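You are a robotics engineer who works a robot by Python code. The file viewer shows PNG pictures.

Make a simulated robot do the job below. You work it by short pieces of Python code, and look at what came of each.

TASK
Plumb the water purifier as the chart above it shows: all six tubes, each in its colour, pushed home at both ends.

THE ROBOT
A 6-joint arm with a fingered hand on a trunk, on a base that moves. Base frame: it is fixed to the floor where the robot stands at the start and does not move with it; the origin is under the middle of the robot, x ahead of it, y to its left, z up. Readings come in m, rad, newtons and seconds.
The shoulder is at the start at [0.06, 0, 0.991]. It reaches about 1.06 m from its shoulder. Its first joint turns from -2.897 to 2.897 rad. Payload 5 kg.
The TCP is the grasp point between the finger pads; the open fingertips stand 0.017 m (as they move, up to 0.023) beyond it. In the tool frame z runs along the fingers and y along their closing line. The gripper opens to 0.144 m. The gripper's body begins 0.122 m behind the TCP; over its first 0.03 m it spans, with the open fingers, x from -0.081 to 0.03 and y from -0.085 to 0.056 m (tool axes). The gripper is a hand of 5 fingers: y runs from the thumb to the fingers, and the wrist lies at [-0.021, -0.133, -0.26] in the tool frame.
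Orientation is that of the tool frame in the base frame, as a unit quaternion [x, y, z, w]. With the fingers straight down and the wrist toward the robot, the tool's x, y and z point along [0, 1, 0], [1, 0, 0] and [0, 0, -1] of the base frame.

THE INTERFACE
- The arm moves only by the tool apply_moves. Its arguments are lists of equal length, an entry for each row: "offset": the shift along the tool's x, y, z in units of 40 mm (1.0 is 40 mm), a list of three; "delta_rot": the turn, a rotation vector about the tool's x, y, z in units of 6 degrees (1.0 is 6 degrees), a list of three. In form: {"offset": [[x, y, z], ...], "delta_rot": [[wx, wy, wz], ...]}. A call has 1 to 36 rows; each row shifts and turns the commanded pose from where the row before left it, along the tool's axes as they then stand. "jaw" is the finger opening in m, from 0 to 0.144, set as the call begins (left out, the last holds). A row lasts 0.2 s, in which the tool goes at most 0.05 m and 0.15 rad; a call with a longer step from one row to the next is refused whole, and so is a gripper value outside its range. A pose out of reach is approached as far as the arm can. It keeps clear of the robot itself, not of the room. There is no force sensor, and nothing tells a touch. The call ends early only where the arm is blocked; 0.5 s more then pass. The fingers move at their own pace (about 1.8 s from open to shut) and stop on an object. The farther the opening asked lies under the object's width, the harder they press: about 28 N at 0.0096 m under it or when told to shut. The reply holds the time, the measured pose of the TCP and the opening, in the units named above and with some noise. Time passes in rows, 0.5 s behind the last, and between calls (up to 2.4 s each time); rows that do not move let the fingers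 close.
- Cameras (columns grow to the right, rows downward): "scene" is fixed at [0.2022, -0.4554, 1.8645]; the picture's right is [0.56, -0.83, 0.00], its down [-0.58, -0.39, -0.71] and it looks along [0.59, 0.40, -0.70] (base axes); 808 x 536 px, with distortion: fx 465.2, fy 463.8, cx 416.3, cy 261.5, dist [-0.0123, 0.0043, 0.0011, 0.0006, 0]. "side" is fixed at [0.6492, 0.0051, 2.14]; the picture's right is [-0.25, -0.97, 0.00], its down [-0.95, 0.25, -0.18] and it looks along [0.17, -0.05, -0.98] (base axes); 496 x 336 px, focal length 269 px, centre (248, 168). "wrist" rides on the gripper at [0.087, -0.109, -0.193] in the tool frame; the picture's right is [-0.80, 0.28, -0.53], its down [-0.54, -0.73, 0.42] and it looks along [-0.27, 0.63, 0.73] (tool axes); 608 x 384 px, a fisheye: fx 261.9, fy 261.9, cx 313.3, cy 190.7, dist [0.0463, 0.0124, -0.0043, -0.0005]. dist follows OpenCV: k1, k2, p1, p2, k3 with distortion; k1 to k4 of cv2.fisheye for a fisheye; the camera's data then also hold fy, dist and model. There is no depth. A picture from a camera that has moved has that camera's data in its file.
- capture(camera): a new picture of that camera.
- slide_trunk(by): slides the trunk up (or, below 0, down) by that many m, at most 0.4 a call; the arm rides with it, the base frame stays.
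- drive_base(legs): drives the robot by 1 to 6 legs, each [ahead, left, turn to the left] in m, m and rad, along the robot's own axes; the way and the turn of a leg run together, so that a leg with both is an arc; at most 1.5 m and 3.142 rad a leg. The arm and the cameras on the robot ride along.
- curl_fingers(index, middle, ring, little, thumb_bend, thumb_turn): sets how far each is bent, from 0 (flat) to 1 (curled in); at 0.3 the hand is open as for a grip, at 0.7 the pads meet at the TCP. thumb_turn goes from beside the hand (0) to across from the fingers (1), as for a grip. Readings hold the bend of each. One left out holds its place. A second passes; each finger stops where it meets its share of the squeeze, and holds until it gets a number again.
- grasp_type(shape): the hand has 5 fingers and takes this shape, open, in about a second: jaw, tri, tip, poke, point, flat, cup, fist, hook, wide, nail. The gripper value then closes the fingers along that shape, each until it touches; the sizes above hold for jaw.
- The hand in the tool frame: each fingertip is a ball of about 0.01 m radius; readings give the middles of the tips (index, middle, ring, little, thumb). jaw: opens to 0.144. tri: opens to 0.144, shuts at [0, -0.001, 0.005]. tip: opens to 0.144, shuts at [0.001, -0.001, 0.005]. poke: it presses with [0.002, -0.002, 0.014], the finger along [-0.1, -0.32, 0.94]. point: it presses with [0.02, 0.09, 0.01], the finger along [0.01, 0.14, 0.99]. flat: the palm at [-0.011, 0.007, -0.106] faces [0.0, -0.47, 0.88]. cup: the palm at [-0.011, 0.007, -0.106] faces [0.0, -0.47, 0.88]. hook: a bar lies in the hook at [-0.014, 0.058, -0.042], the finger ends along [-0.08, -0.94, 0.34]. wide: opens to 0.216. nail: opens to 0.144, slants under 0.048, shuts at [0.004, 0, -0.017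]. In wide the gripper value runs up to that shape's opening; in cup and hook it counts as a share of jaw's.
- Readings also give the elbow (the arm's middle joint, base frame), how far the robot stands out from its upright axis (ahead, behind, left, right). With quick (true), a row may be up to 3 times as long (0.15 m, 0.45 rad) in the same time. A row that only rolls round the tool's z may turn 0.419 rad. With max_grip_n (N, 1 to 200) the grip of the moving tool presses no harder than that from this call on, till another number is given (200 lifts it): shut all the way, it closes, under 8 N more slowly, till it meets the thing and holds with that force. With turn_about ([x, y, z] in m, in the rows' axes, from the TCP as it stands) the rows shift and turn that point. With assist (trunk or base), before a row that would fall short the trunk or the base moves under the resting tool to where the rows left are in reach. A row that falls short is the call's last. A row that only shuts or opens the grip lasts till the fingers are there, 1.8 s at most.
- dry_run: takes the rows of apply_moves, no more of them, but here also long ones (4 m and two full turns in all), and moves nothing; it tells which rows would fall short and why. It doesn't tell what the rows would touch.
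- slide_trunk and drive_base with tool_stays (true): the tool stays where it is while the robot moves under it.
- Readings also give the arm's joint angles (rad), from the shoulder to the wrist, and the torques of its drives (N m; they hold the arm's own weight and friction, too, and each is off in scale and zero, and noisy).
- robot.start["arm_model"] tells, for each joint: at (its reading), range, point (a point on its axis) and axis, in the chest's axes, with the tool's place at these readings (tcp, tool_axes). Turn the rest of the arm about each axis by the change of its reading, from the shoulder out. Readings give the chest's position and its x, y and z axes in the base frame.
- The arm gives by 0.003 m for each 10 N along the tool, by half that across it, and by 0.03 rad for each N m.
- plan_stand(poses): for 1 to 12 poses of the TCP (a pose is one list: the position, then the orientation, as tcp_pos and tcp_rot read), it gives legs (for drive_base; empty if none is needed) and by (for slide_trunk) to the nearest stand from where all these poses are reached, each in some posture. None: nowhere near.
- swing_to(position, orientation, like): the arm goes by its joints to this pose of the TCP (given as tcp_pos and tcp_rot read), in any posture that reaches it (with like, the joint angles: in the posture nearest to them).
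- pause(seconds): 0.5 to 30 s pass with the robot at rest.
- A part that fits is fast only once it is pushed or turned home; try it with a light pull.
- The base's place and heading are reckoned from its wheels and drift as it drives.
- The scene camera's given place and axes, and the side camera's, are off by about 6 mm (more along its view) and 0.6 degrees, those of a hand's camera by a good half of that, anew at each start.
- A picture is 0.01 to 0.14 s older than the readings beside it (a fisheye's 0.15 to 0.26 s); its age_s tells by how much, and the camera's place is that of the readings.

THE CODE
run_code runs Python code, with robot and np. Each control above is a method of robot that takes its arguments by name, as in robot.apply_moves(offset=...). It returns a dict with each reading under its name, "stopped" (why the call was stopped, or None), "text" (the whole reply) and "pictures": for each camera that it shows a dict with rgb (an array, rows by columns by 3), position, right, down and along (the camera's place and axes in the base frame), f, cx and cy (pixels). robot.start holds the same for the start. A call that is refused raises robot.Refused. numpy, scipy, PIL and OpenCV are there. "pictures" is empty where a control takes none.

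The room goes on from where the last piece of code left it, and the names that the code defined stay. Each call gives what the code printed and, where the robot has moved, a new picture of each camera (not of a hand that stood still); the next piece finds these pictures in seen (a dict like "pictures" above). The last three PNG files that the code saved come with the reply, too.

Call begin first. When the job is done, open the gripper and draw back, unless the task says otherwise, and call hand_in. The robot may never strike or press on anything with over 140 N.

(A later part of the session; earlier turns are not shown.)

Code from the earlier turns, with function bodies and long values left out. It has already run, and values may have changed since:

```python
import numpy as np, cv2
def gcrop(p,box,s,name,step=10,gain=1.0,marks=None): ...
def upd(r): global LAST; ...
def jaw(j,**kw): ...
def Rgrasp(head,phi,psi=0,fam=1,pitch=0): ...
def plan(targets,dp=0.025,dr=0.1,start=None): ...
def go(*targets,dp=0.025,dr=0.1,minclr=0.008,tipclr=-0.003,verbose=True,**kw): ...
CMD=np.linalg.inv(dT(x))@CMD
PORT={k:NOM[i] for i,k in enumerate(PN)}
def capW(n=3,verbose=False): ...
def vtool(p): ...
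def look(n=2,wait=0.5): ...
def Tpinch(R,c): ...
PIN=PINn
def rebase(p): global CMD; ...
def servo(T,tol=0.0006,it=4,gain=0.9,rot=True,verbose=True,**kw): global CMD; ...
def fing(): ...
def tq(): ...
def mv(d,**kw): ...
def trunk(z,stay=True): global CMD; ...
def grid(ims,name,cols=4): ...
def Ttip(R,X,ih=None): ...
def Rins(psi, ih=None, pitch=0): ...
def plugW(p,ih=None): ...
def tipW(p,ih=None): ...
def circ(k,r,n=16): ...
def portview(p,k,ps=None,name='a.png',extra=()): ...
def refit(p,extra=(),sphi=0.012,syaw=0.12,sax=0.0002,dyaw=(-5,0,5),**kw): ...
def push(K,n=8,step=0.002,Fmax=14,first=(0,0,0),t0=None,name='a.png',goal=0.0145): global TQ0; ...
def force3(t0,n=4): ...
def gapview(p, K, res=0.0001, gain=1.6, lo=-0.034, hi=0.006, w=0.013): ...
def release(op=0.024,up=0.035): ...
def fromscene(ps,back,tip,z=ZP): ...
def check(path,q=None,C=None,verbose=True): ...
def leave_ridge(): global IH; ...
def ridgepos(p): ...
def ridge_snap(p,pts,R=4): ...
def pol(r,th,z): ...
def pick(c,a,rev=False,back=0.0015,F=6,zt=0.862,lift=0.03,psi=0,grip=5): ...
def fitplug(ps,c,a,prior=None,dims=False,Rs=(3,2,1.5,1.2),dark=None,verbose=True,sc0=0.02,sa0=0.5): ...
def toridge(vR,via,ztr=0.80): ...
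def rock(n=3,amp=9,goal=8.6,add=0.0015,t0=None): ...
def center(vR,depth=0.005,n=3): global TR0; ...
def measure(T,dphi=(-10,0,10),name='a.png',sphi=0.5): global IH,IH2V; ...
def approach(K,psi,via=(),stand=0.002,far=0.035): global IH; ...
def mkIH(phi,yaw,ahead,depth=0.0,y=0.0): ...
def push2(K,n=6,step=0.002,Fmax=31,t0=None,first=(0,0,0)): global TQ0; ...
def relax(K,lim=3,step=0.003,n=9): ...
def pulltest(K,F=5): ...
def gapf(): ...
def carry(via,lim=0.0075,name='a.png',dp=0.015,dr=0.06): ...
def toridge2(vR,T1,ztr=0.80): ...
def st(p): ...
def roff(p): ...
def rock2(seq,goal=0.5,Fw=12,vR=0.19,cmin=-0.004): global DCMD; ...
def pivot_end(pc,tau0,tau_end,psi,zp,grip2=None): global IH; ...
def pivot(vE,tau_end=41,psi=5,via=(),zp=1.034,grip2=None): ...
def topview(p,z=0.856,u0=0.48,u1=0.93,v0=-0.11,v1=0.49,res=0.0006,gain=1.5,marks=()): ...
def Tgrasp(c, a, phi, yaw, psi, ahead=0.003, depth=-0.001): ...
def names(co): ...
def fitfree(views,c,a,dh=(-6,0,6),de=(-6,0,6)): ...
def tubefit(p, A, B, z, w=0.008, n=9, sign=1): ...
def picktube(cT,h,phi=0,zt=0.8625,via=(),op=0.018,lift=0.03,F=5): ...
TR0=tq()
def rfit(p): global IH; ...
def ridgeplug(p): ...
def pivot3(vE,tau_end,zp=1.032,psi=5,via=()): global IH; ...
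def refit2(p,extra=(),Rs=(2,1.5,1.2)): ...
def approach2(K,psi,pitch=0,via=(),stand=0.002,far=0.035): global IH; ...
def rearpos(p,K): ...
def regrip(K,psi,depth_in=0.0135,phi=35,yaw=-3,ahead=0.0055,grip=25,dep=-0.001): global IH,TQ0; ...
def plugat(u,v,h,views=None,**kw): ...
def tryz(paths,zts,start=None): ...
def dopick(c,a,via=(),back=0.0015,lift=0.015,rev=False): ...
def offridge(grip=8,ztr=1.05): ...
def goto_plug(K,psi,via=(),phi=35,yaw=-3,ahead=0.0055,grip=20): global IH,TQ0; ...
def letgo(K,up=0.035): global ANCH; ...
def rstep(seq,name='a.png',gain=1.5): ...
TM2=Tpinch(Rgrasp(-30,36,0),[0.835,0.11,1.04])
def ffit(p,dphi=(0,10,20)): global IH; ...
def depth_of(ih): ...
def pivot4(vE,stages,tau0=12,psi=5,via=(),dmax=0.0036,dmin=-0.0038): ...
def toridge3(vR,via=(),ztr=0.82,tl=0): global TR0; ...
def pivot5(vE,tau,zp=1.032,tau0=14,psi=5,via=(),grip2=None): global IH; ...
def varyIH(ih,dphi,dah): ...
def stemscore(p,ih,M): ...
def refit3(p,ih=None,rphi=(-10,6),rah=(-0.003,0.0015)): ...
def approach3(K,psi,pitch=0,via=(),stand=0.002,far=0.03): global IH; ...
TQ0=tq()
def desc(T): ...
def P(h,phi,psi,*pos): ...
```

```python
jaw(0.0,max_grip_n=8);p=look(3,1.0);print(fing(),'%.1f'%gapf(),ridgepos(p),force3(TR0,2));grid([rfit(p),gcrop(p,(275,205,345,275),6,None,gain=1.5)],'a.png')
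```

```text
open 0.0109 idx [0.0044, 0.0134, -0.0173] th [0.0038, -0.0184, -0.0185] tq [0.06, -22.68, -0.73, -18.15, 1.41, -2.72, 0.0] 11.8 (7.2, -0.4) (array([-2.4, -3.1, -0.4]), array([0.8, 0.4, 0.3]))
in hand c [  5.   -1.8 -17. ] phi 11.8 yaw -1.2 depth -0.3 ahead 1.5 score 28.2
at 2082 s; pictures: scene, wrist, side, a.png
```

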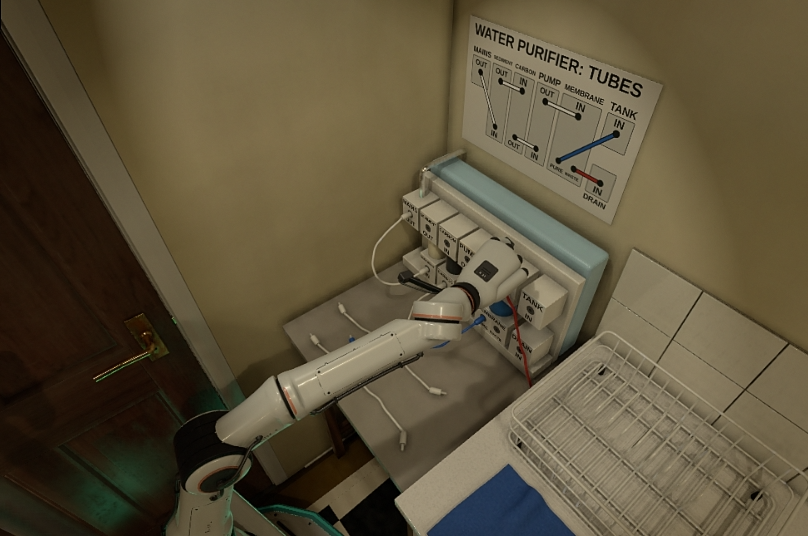

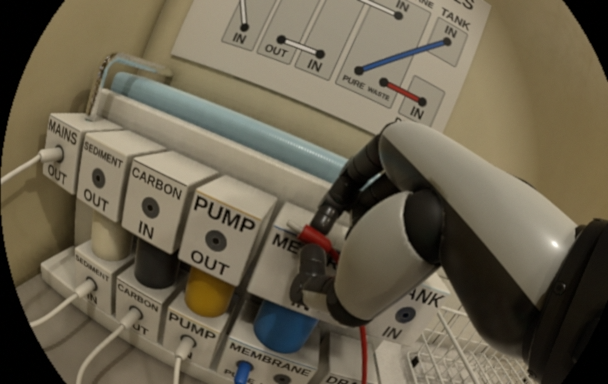

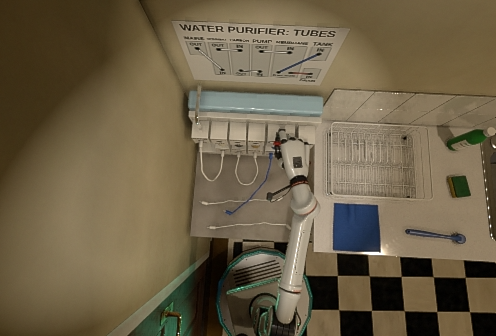

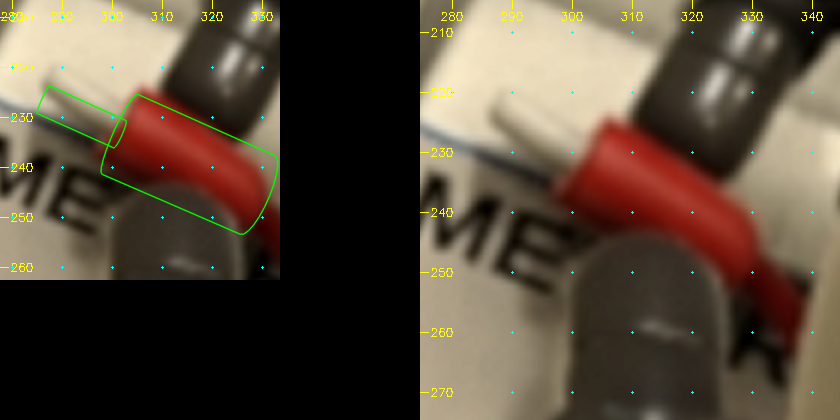

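```python
IH=mkIH(13,0,0.0015,-0.0005)
p=rstep([(14,2.8,0.107)]);print(force3(TR0,2),fing())
```

```text
tilt 14 cmd 2.8: d 7.3 lat -0.3 v 108.8 open 10.9 gap 11.0 | in hand c [  6.   -1.3 -15.8] phi 21.4 yaw 5.8 depth 0.2 ahead 2.7 score 26.7
deep enough
(array([-5.3, -1.4,  0.2]), array([0.8, 0.3, 0.3])) open 0.0109 idx [0.0044, 0.0134, -0.0173] th [0.0046, -0.0176, -0.0174] tq [0.81, -22.13, -1.11, -17.59, 1.25, -3.37, -0.03]
at 2084 s; pictures: scene, wrist, side, a.png
```

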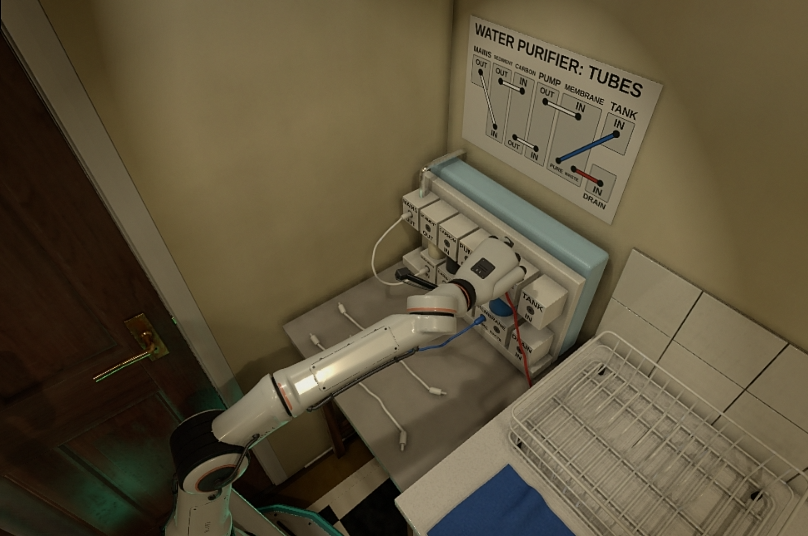

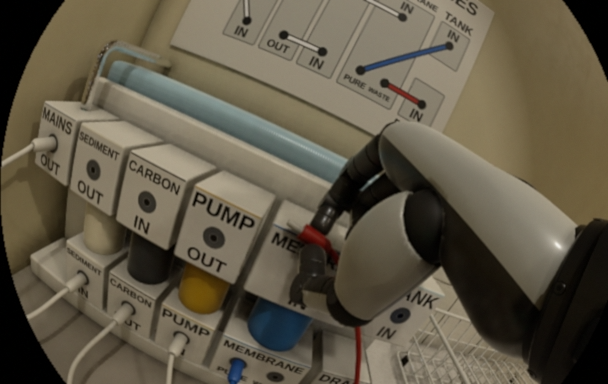

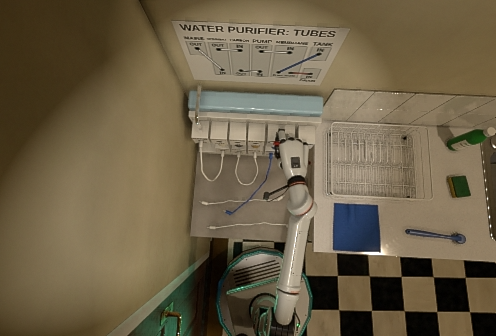

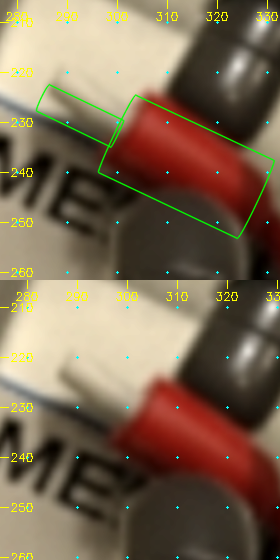

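```python
jaw(0.0,max_grip_n=5);upd(robot.pause(seconds=0.7))
IH=mkIH(15,0,0.0015,-0.0005)
p=rstep([(18,2.2,0.108)]);print(force3(TR0,2),fing())
```

```text
tilt 18 cmd 2.2: d 6.7 lat 0.2 v 108.9 open 10.8 gap 12.7 | in hand c [  4.8  -2.2 -17.2] phi 13.7 yaw -1.1 depth -0.5 ahead 1.3 score 24.5
deep enough
(array([-3.1, -2.6,  0.9]), array([0.8, 0.4, 0.3])) open 0.0108 idx [0.0054, 0.0135, -0.0169] th [0.0032, -0.0192, -0.0183] tq [0.23, -21.8, -1.66, -17.11, 1.26, -2.75, -0.08]
at 2088 s; pictures: scene, wrist, side, a.png
```

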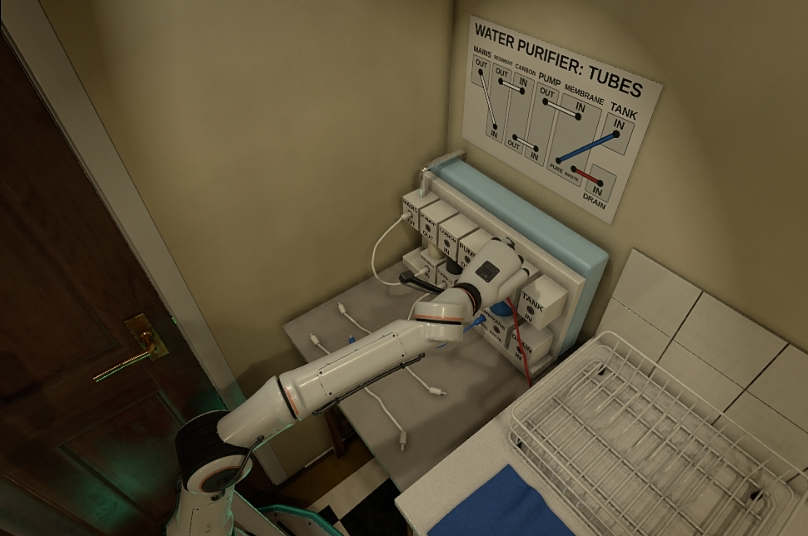

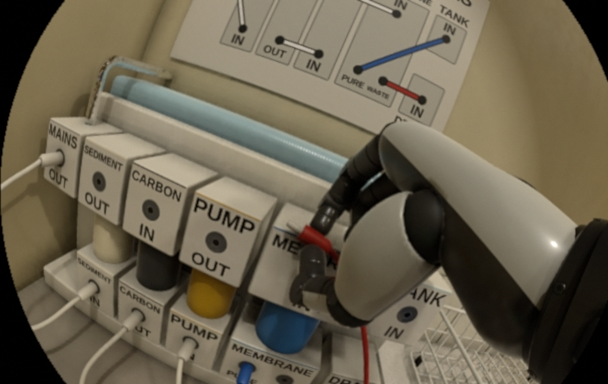

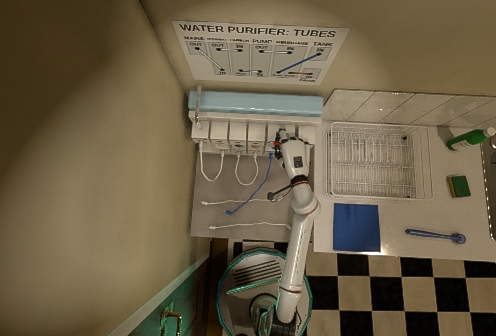

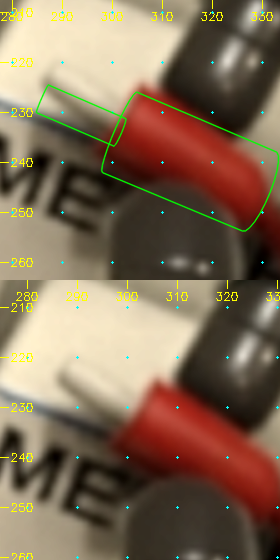

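```python
jaw(0.0,max_grip_n=8);upd(robot.pause(seconds=0.7))
offridge();print(IH)
```

```text
open 0.0089 idx [0.0051, 0.0138, -0.0157] th [0.0043, -0.0167, -0.018] tq [-0.54, -25.03, -0.96, -17.59, 1.65, -1.58, 0.05] 10.5
in hand c [  6.4  -0.8 -17.2] phi -6.1 yaw -1.1 depth 0.2 ahead 2.9 score 34.2
(array([ 0.00639443, -0.00075262, -0.01715149]), array([ 0.99419076, -0.01930147, -0.10588762]))
at 2093 s; pictures: scene, wrist, side, b.png
```

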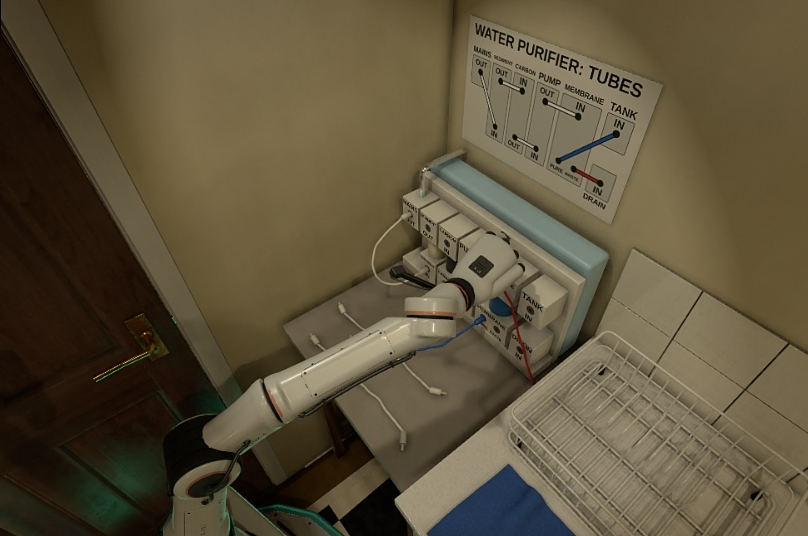

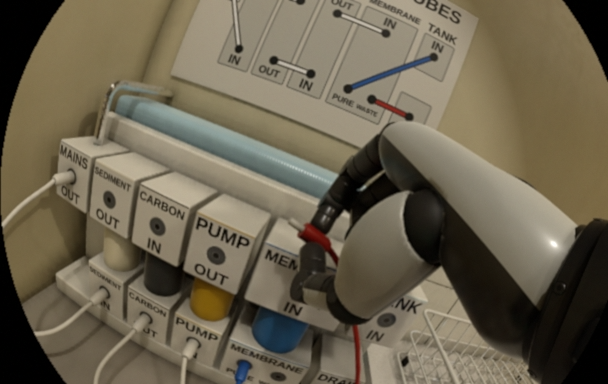

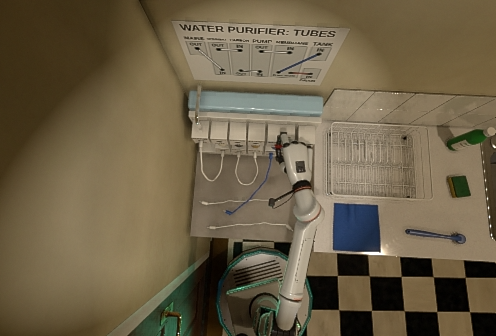

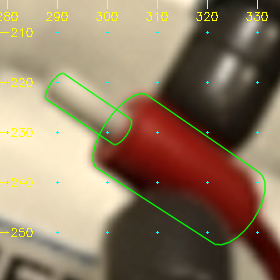

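```python
via=[P(75,28,-25,0.86,0.10,1.20),P(50,36,-5,0.82,0.10,1.26),P(20,38,0,0.77,0.13,1.27)]
check(plan(via,0.015,0.06));ok=carry(via)
trunk(1.0)
via=[P(0,38,0,0.675,0.175,1.26),P(-5,38,0,0.68,0.17,1.21),P(-15,38,0,0.73,0.13,1.16),P(-25,36,0,0.79,0.11,1.09),TM2]
tryz(via,(1.0,1.05,1.1));print(desc(TM2))
```

```text
{'err': np.float64(0.0055), 'margin': np.float64(-0.05), 'maxdq': np.float64(0.28), 'minq6': np.float64(0.68), 'q': array([ 0.06,  0.41,  0.35, -1.25,  2.02,  0.75]), 'tips': (0.0488, 'itip', 'pur', 0), 'body': (0.0641, 'rPIP', 'pur', 0)}
open 0.0089 gap 10.5 [0.869 0.103 1.185]
{'err': np.float64(0.0036), 'margin': np.float64(-0.07), 'maxdq': np.float64(0.47), 'minq6': np.float64(0.99), 'q': array([ 0.35,  0.65, -0.04, -0.65,  1.93,  0.21]), 'tips': (0.0993, 'itip', 'pur', 0), 'body': (0.1007, 'iDIP', 'purB', 0), 'qf': array([ 0.35246085,  0.65215919,  0.        , -0.0400696 , -0.64860318,
        1.93420648,  0.20687288])}
Traceback (most recent call last):
  File "code245", line 2, in <module>
    check(plan(via,0.015,0.06));ok=carry(via)
                                   ~~~~~^^^^^
  File "code110", line 6, in carry
    go(T,dp=dp,dr=dr,verbose=False);p=cap('wrist',1);ims.append(hview(p,30,5,gain=1.8));print('open %.4f gap %.1f'%(LAST['opening'],gapf()),np.round(CMD[:3,3],3))
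    ~~^^^^^^^^^^^^^^^^^^^^^^^^^^^^^
  File "code9", line 60, in go
    print(c);raise RuntimeError('path refused by my check')
             ^^^^^^^^^^^^^^^^^^^^^^^^^^^^^^^^^^^^^^^^^^^^^^
RuntimeError: path refused by my check
at 2095 s; pictures: scene, wrist, side
```

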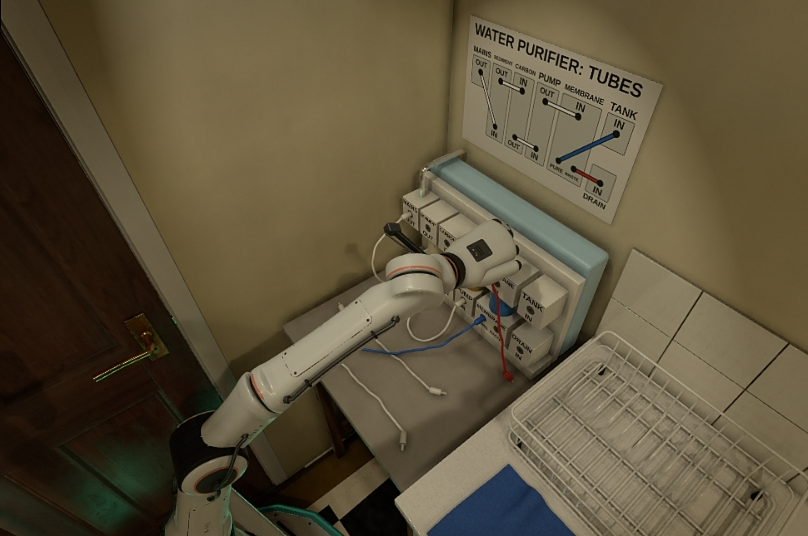

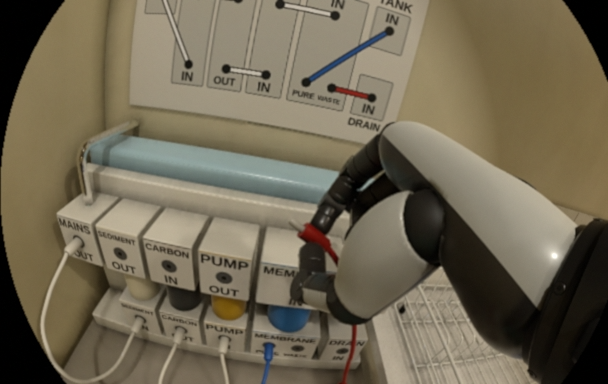

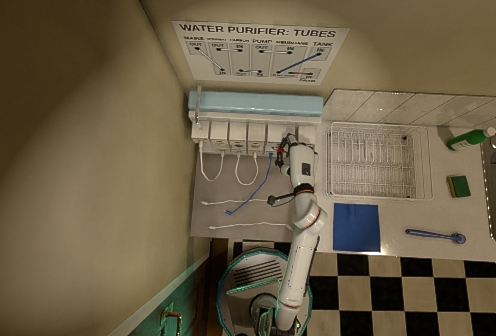

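```python
via=[P(50,36,-5,0.82,0.10,1.25),P(20,38,0,0.77,0.13,1.26),P(0,38,0,0.675,0.175,1.26),P(-5,38,0,0.68,0.17,1.21),P(-15,38,0,0.73,0.13,1.16),P(-25,36,0,0.79,0.11,1.09),TM2]
tryz(via,(0.88,0.94,1.0,1.05));print(desc(TM2))
```

```text
0.88 slide err 0.0000 {'err': 0.0, 'margin': 0.61, 'maxdq': 0.1, 'minq6': 0.75, 'q': array([-0.03,  0.65,  0.8 , -1.69,  2.25,  1.68]), 'tips': (0.0614, 'ttip', 'pur', 47), 'body': (0.0503, 'tIP', 'pur', 47)}
0.94 slide err 0.0000 {'err': 0.0, 'margin': 0.78, 'maxdq': 0.13, 'minq6': 0.59, 'q': array([-0.03,  0.62,  1.  , -1.56,  2.08,  1.91]), 'tips': (0.0614, 'ttip', 'pur', 47), 'body': (0.0503, 'tIP', 'pur', 47)}
1.0 slide err 0.0000 {'err': 0.0, 'margin': 0.91, 'maxdq': 0.17, 'minq6': 0.44, 'q': array([-0.03,  0.63,  1.14, -1.48,  1.94,  2.09]), 'tips': (0.0614, 'ttip', 'pur', 47), 'body': (0.0503, 'tIP', 'pur', 47)}
1.05 slide err 0.0000 {'err': 0.0, 'margin': 0.78, 'maxdq': 0.22, 'minq6': 0.35, 'q': array([-0.03,  0.65,  1.22, -1.43,  1.84,  2.22]), 'tips': (0.0614, 'ttip', 'pur', 47), 'body': (0.0503, 'tIP', 'pur', 47)}
h -30 xel 36 yel -0 p [0.835 0.11  1.04 ]
at 2095 s; pictures: none, as the robot has not moved
```

```python
trunk(0.97);ok=carry(via[:-1],lim=0.006,name='b.png')
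if ok:
    IH=mkIH(-6,-1,0.003,0.0,0.0);p=measure(TM2)
```

```text
trunk 0.9707 [0.87  0.105 1.185] [0.45, 0.086, 0.0, 1.559, 0.583, 0.497, -0.433]
open 0.0089 gap 11.1 [0.826 0.104 1.234]
open 0.0089 gap 11.1 [0.777 0.132 1.244]
open 0.0089 gap 11.1 [0.683 0.174 1.244]
open 0.0090 gap 11.3 [0.688 0.169 1.194]
open 0.0090 gap 11.3 [0.737 0.128 1.144]
open 0.0090 gap 10.4 [0.796 0.107 1.074]
open 0.0089 idx [0.0054, 0.0137, -0.0158] th [0.0038, -0.0175, -0.0177] tq [-0.58, -31.61, -1.05, -14.04, -2.77, -1.07, -0.04] ports 3
in hand c [  6.   -0.8 -16.5] phi -6.8 yaw 2.8 depth 0.8 ahead 2.4 score 75.3
at 2118 s; pictures: scene, wrist, side, b.png, a.png
```

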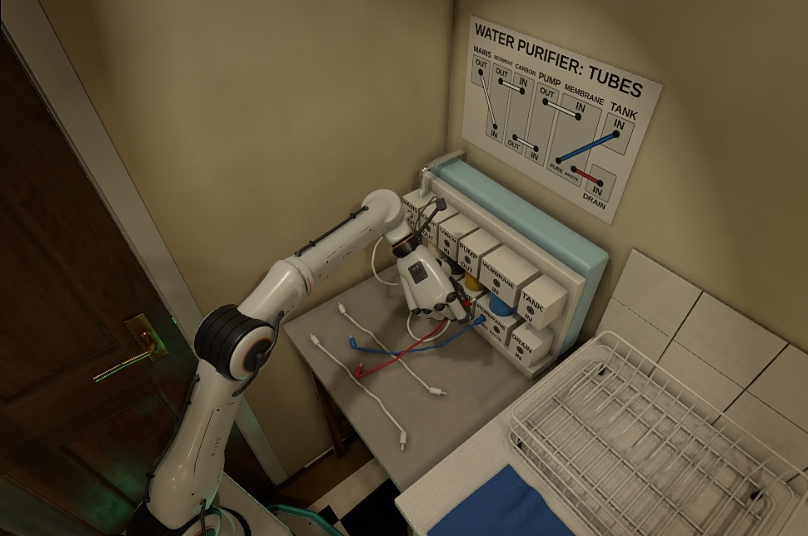

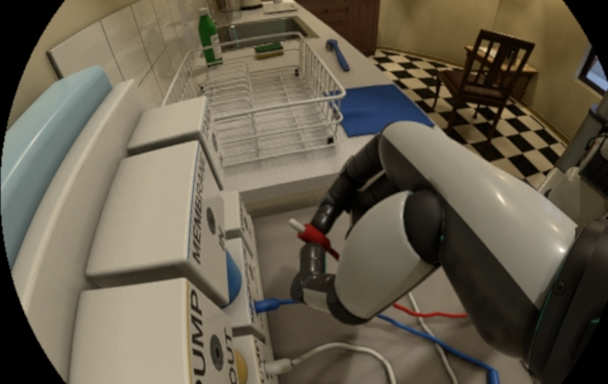

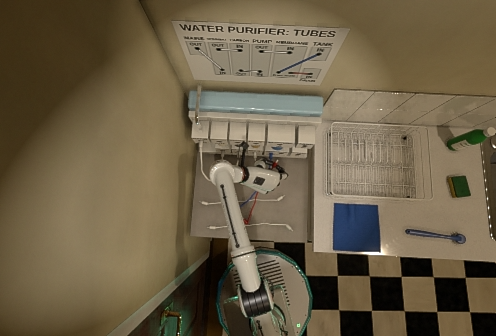

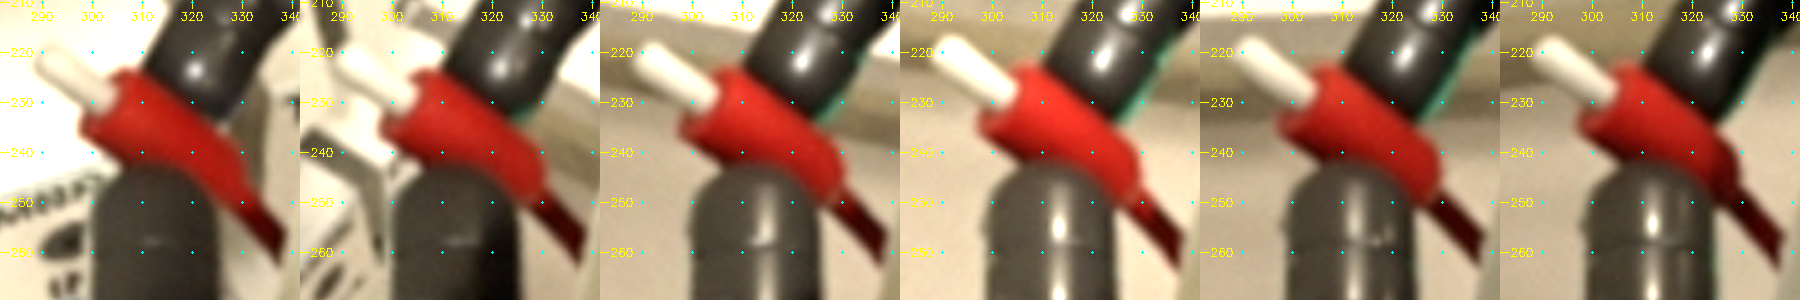

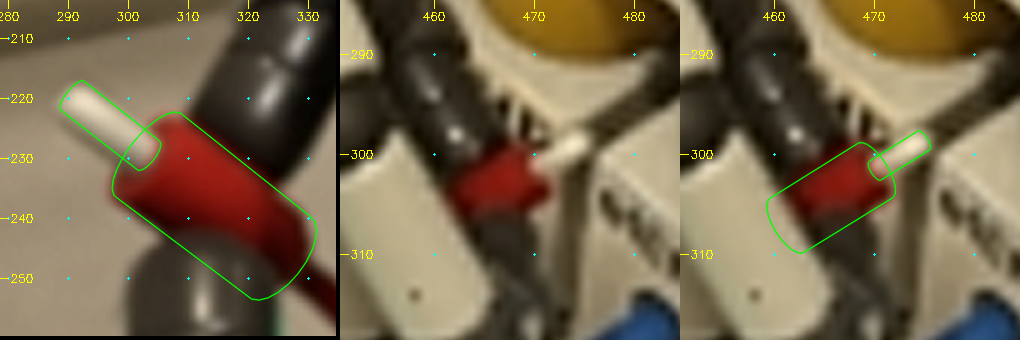

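```python
trunk(1.07)
pivot5(0.125,41,via=[Tpinch(Rgrasp(-10,20,3),[0.845,0.12,1.03])],grip2=11)
p=measure(TM2)
```

```text
trunk 1.0681 [0.841 0.105 1.025] [-0.028, 0.661, 0.0, 1.248, -1.414, 1.808, 2.264]
servo 1 left mm [ 0.8 -0.5  0.4] deg [0.04 0.28 0.29] ports 1
pinch [0.8929 0.1228 1.0313] open 2.9 gap 5.3
open 0.0029 idx [0.0045, 0.0098, -0.0165] th [0.0037, -0.0141, -0.018] tq [-0.86, -31.38, -0.63, -14.32, -2.73, -0.35, -0.06] ports 3
in hand c [  4.9  -1.  -13.5] phi 19.9 yaw -1.2 depth 2.8 ahead 2.5 score 74.5
at 2141 s; pictures: scene, wrist, side, b.png, a.png
```

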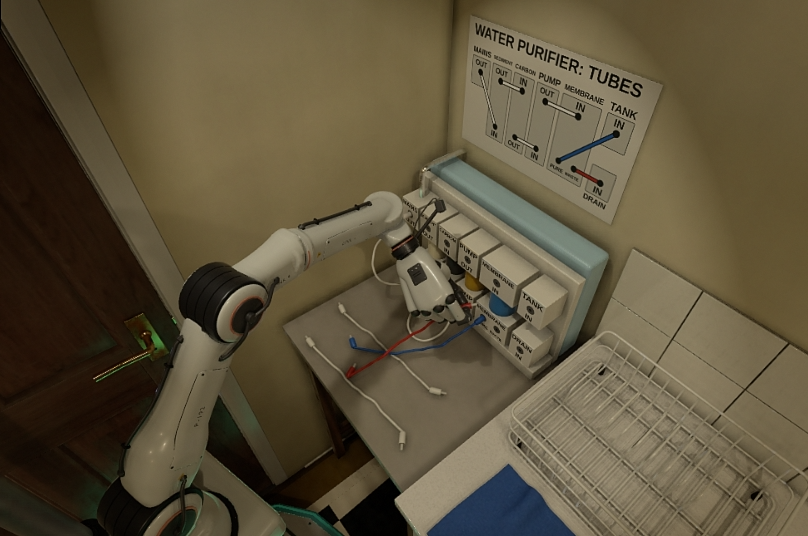

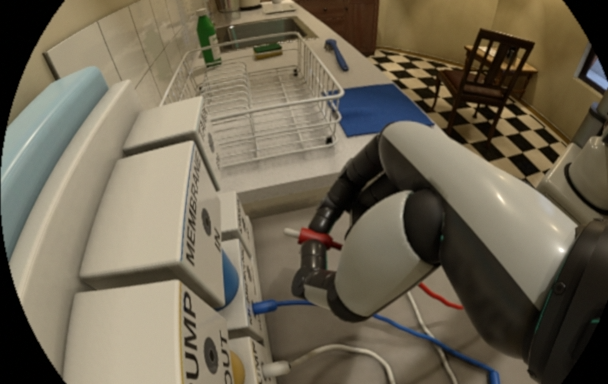

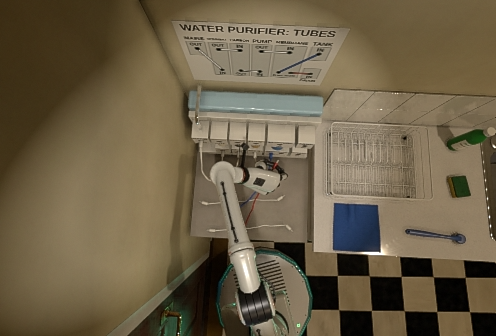

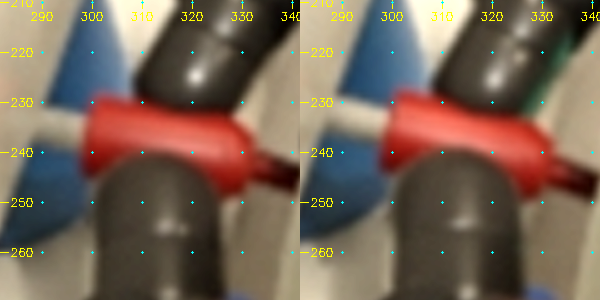

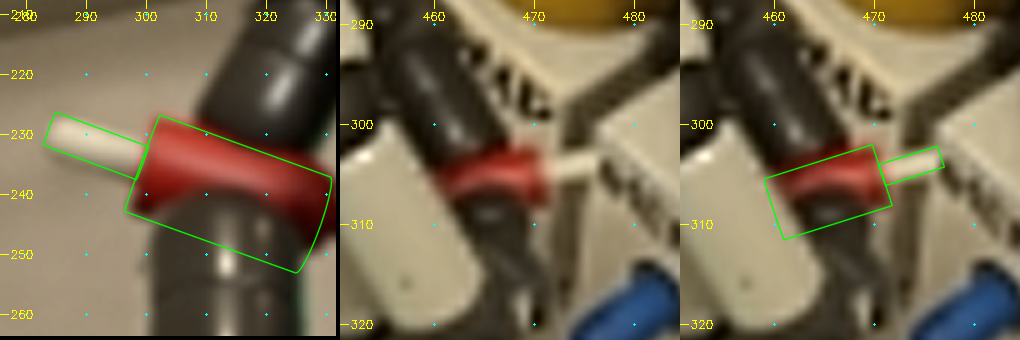

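```python
K='waste';print(PORT.keys())
p=approach3(K,23,pitch=7,via=[P(-20,32,10,0.848,0.085,0.985)])
```

```text
dict_keys(['mains', 'sedout', 'carbin', 'pumpout', 'memin', 'tank', 'sedin', 'carbout', 'pumpin', 'pure', 'waste', 'drain'])
{'err': np.float64(0.0), 'margin': np.float64(0.64), 'maxdq': np.float64(0.16), 'minq6': np.float64(0.76), 'q': array([ 0.28,  0.62,  1.47, -0.65,  0.83,  1.87]), 'tips': (0.0087, 'itip', 'pur', 9), 'body': (0.0091, 'iDIP', 'pur', 9)}
stem fit dphi 1.0 dahead -0.0 score 148
servo 2 left mm [-0.3 -0.3  0.6] deg [-0.01 -0.18  0.28] ports 1
stem fit dphi 0.0 dahead 0.3 score 120
servo 2 left mm [ 0.   0.2 -0.1] deg [-0.01 -0.2   0.33] ports 1
locate [('memin', 0.96)] corr mm [-0.1  1.7 -0.2] deg [-0.01 -0.   -0.01] res [0.1]
tip-port [-2.  -0.4 -0. ] pitch 6.8 open 0.0029 idx [0.0045, 0.0098, -0.0165] th [0.0037, -0.0141, -0.018] tq [-0.34, -30.63, -1.33, -14.87, -0.94, -1.2, -0.09]
at 2152 s; pictures: scene, wrist, side, a.png, b.png
```

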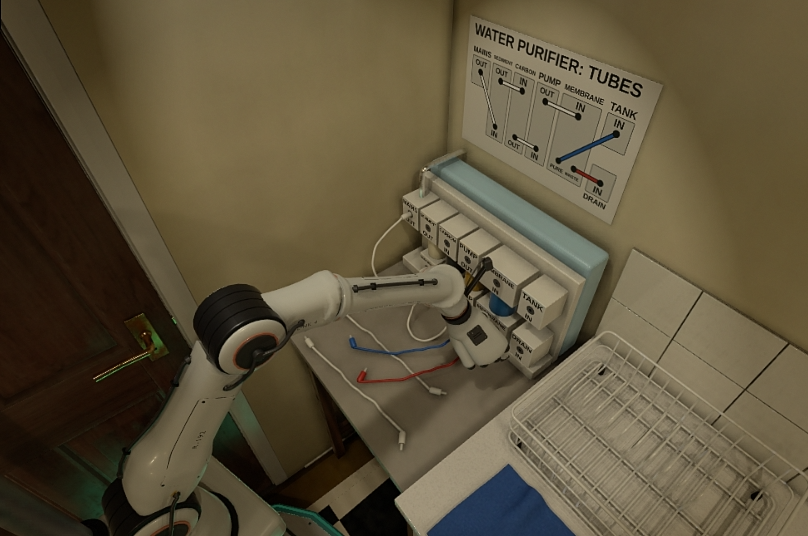

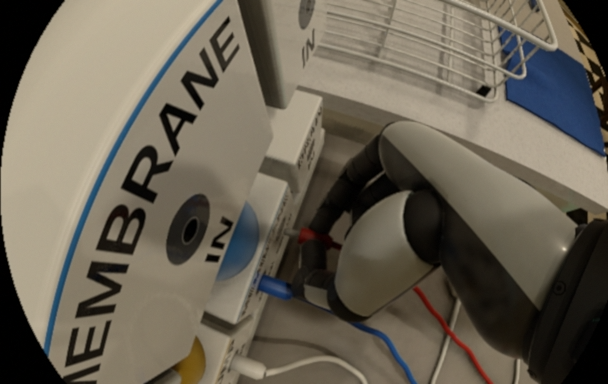

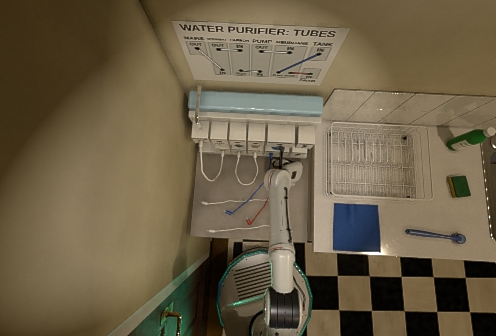

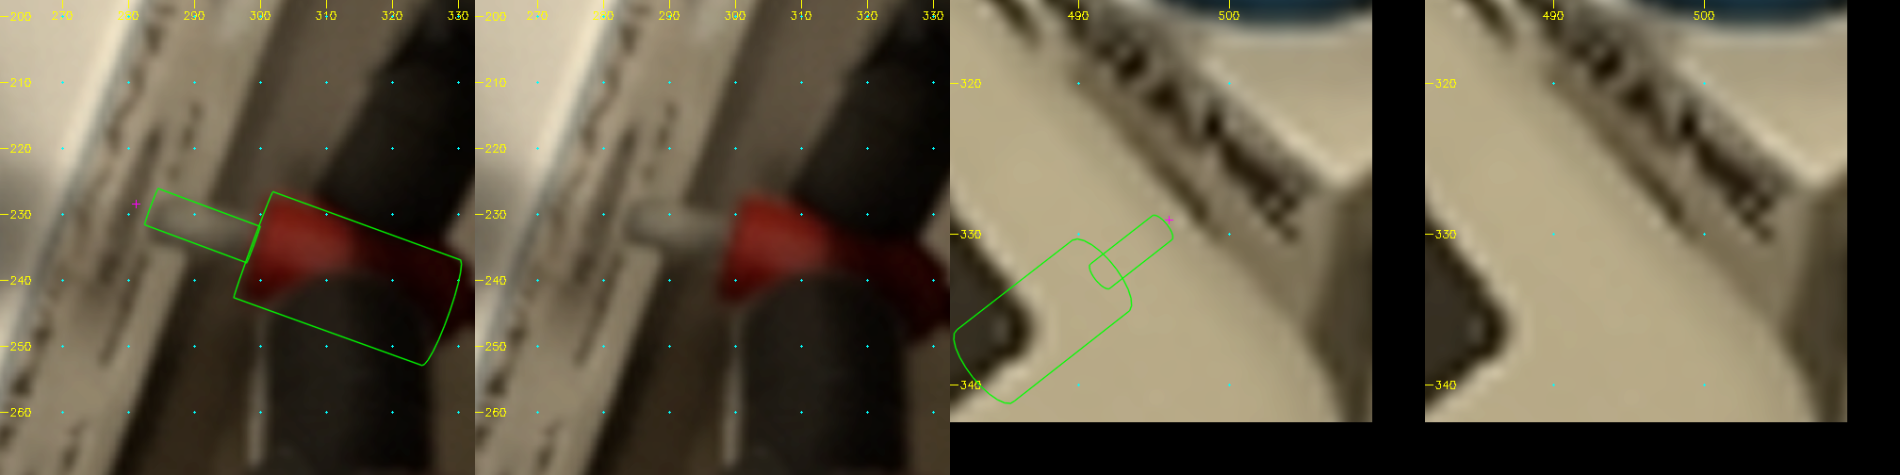

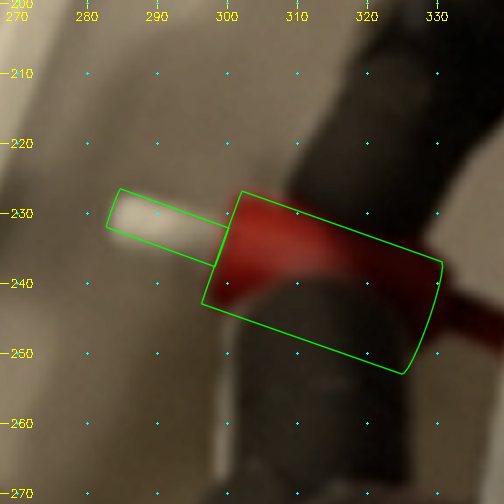

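```python
rebase(p);p=push2(K,n=4,step=0.0016,Fmax=4,first=(0,-0.0003,0));print(force3(TQ0,2))
```

```text
0 [-1.1 -0.8  1.1] F -0.1 open 0.0029 x 0.0045 0.0037
1 [ 0.6 -0.8  1.7] F 0.3 open 0.0029 x 0.0045 0.0037
2 [ 2.  -0.5  1.2] F -0.1 open 0.0032 x 0.0045 0.0037
3 [ 3.9 -0.2 -0.2] F 1.5 open 0.003 x 0.005 0.0038
(array([-0.3,  0.4, -1.9]), array([0.5, 0.4, 0.6]))
at 2160 s; pictures: scene, wrist, side, a.png
```

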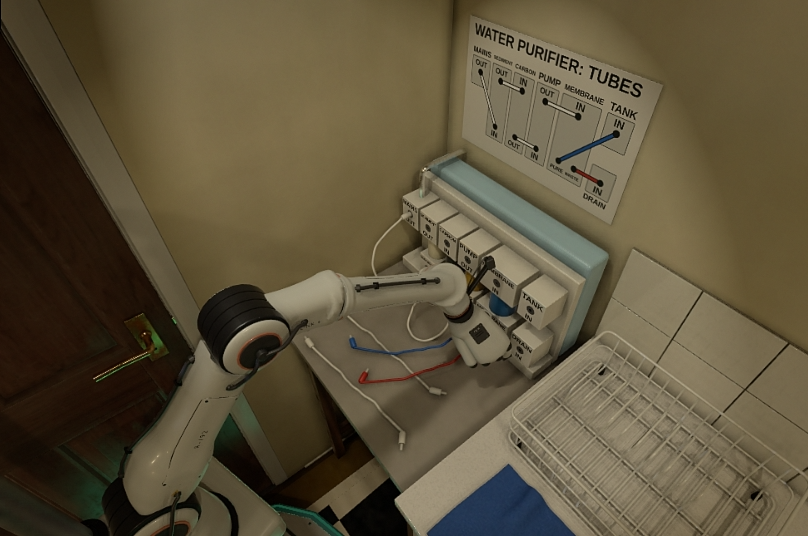

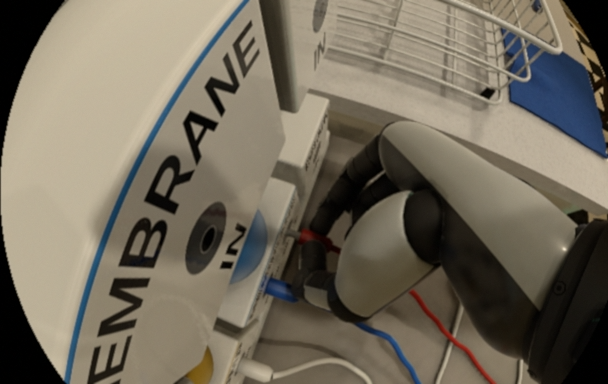

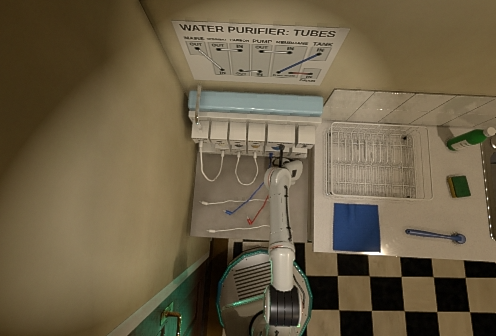

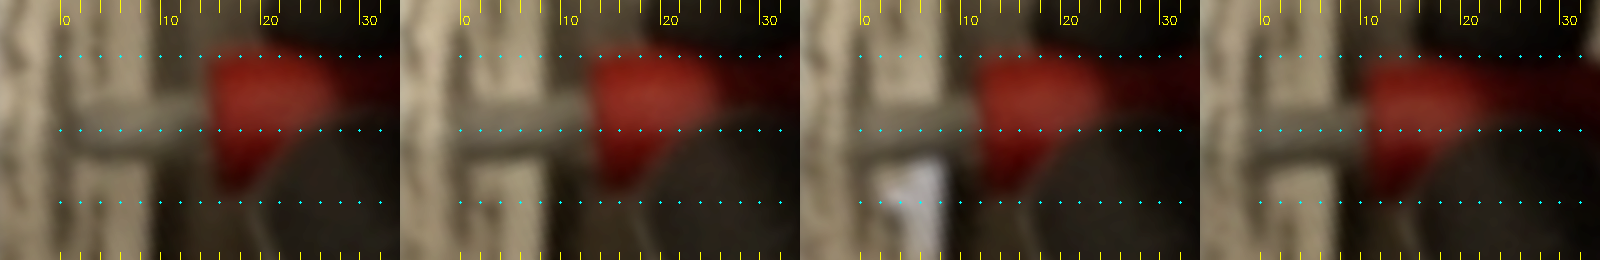

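```python
mv([0.0005,0,0.0022],dp=0.0015);p=look(2);print(fing(),force3(TQ0,2),np.round((tipW(p)-PORT[K])*1000,1));grid([gapview(p,K,lo=-0.042)],'b.png')
p=push2(K,n=4,step=0.0014,Fmax=6.5,t0=1);print(force3(TQ0,2),np.round(((vtool(p)@np.r_[PIN,1])[:3]-PORT[K])*1000,1))
```

```text
open 0.0034 idx [0.0047, 0.0124, -0.0161] th [0.0042, -0.015, -0.0168] tq [0.05, -32.93, -1.09, -15.45, -1.14, -1.52, 0.08] (array([-0.3,  0.3, -1.9]), array([0.5, 0.4, 0.6])) [ 5.7 -0.7  2.4]
0 [ 5.9 -0.6  3.3] F 1.9 open 0.0037 x 0.0047 0.003
1 [ 7.4 -0.6  3.2] F 2.8 open 0.0038 x 0.0047 0.003
2 [ 9.5 -0.6  3.8] F 0.4 open 0.0038 x 0.0047 0.0044
3 [10.  -0.7  3.8] F 3.9 open 0.0038 x 0.0047 0.0029
(array([-2.2, -0.1, -2.1]), array([0.5, 0.4, 0.6])) [-19.8  -2.    2.7]
at 2177 s; pictures: scene, wrist, side, b.png, a.png
```

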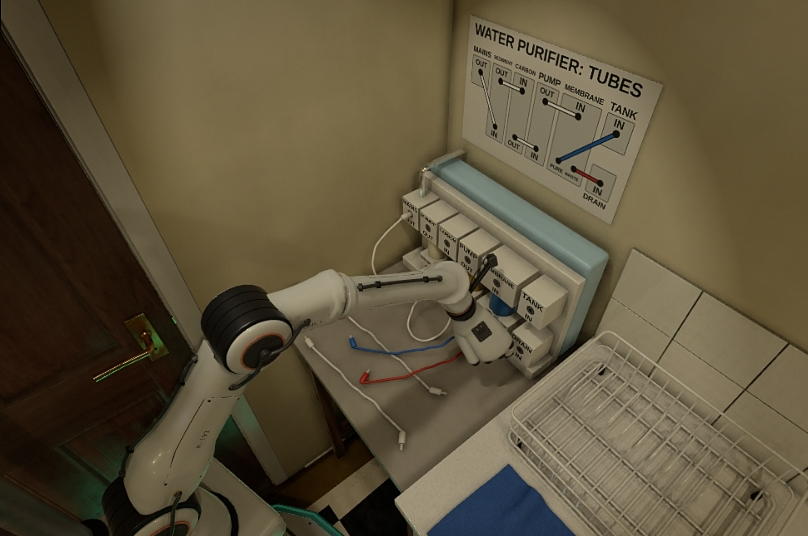

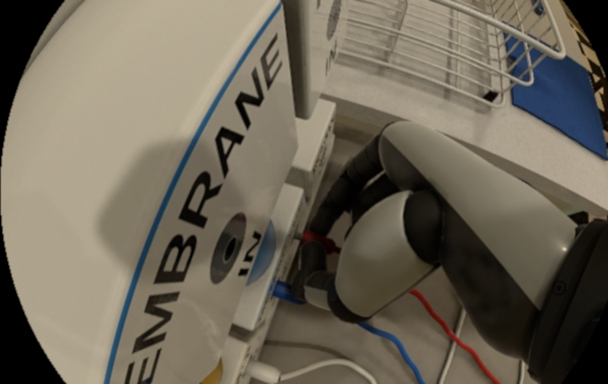

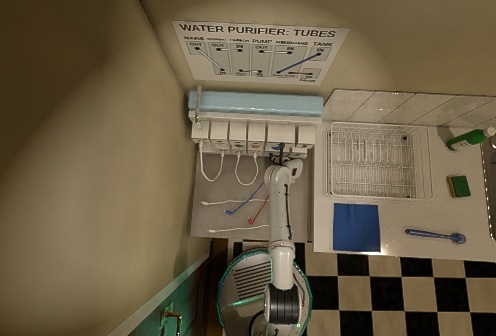

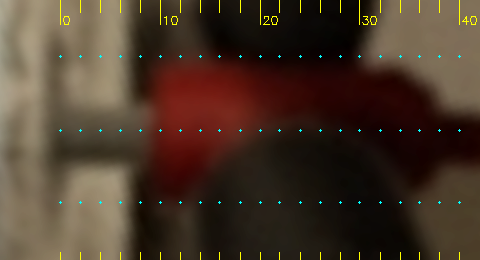

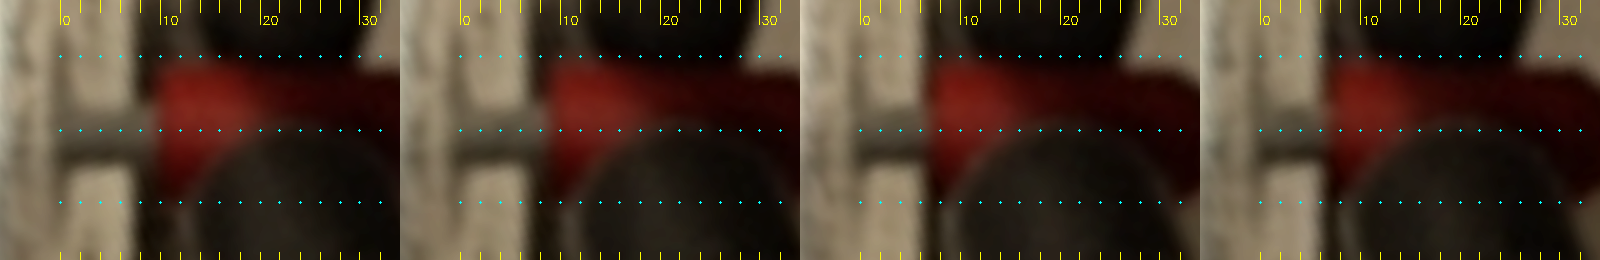

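```python
def pinpos(p): return np.round(((vtool(p)@np.r_[PIN,1])[:3]-PORT[K])*1000,1)
def midgrip(K,psi,depth=0.0072,grip=27,phi=35):
    global IH,TQ0
    jaw(0.016,max_grip_n=10);p=look(2,1.0);im0=gapview(p,K,lo=-0.042)
    jaw(0.021,max_grip_n=10);p=look(2,0.5);rebase(p)
    IH=mkIH(phi,-3,0.0055,-0.001,-0.0008);T=Ttip(Rins(psi),PORT[K]+[depth,0,0])
    go(T,dp=0.004,dr=0.03,minclr=-0.004,tipclr=-0.006,verbose=False);p=servo(T,it=3,minclr=-0.004,tipclr=-0.006);p=capW(3);im1=gapview(p,K,lo=-0.042)
    grid([im0,im1],'b.png');return p
p=midgrip(K,23)
```

```text
servo 0 left mm [ 0.6 -0.3  0. ] deg [-0.2  -0.02  0.23] ports 2
at 2183 s; pictures: scene, wrist, side, b.png
```

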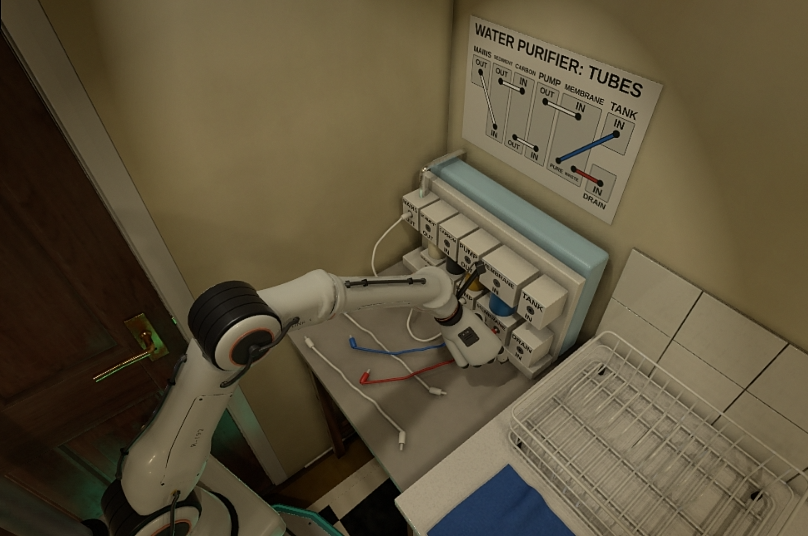

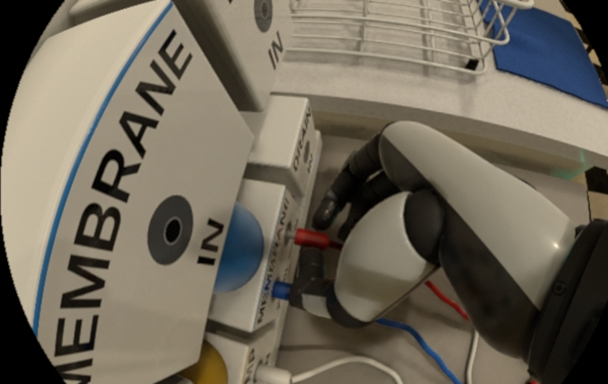

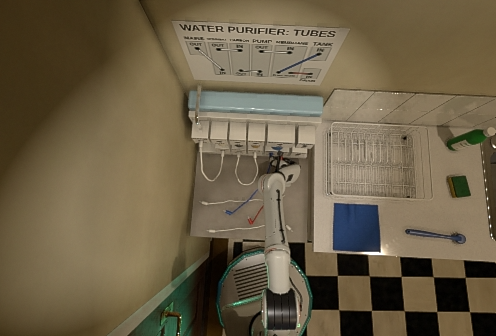

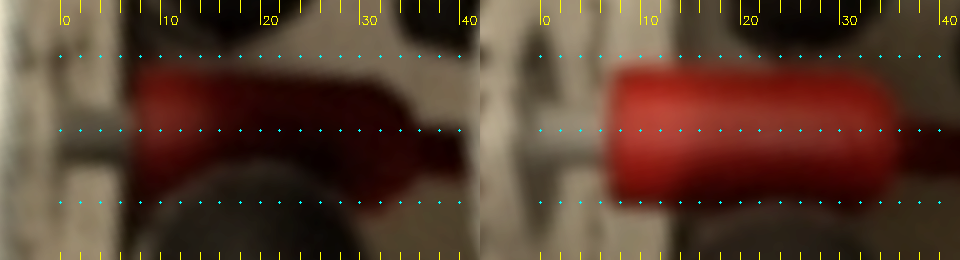

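```python
mv(-CMD[:3,1]*0.0019,dp=0.002);p=look(2);im1=gapview(p,K,lo=-0.042)
TQ0=tq();jaw(0.0,max_grip_n=27);p=look(2,1.2);print(fing(),force3(TQ0,2),pinpos(p));grid([im1,gapview(p,K,lo=-0.042)],'b.png')
p=push2(K,n=8,step=0.0018,Fmax=17,t0=1);print(force3(TQ0,2),pinpos(p))
```

```text
open 0.0088 idx [0.005, 0.0139, -0.0153] th [0.0032, -0.014, -0.0196] tq [-0.5, -28.97, -1.31, -13.1, -0.96, -0.52, -0.29] (array([ 3.2, -0.9,  0.7]), array([0.6, 0.4, 0.6])) [-24.9   2.6   0.6]
0 [7.9 2.7 1.4] F 1.2 open 0.0089 x 0.005 0.0035
1 [9.5 2.9 1.4] F 2.5 open 0.0089 x 0.005 0.0035
2 [10.   2.5  1.3] F 2.3 open 0.0089 x 0.0037 0.0035
3 [11.1  2.4  0.8] F 5.8 open 0.0091 x 0.0049 0.0035
4 [11.6  1.7  0.6] F 6.7 open 0.0093 x 0.0045 0.0022
5 [12.8  1.7  1.1] F 9.8 open 0.0097 x 0.0056 0.0015
6 [17.3  1.7  0. ] F 7.2 open 0.0099 x 0.0056 0.0023
7 [17.7  1.7 -0. ] F 11.7 open 0.01 x 0.0056 0.0033
(array([-12.7,  -0.3,   1.8]), array([0.6, 0.4, 0.6])) [-14.7   1.6  -1.4]
at 2198 s; pictures: scene, wrist, side, b.png, a.png
```

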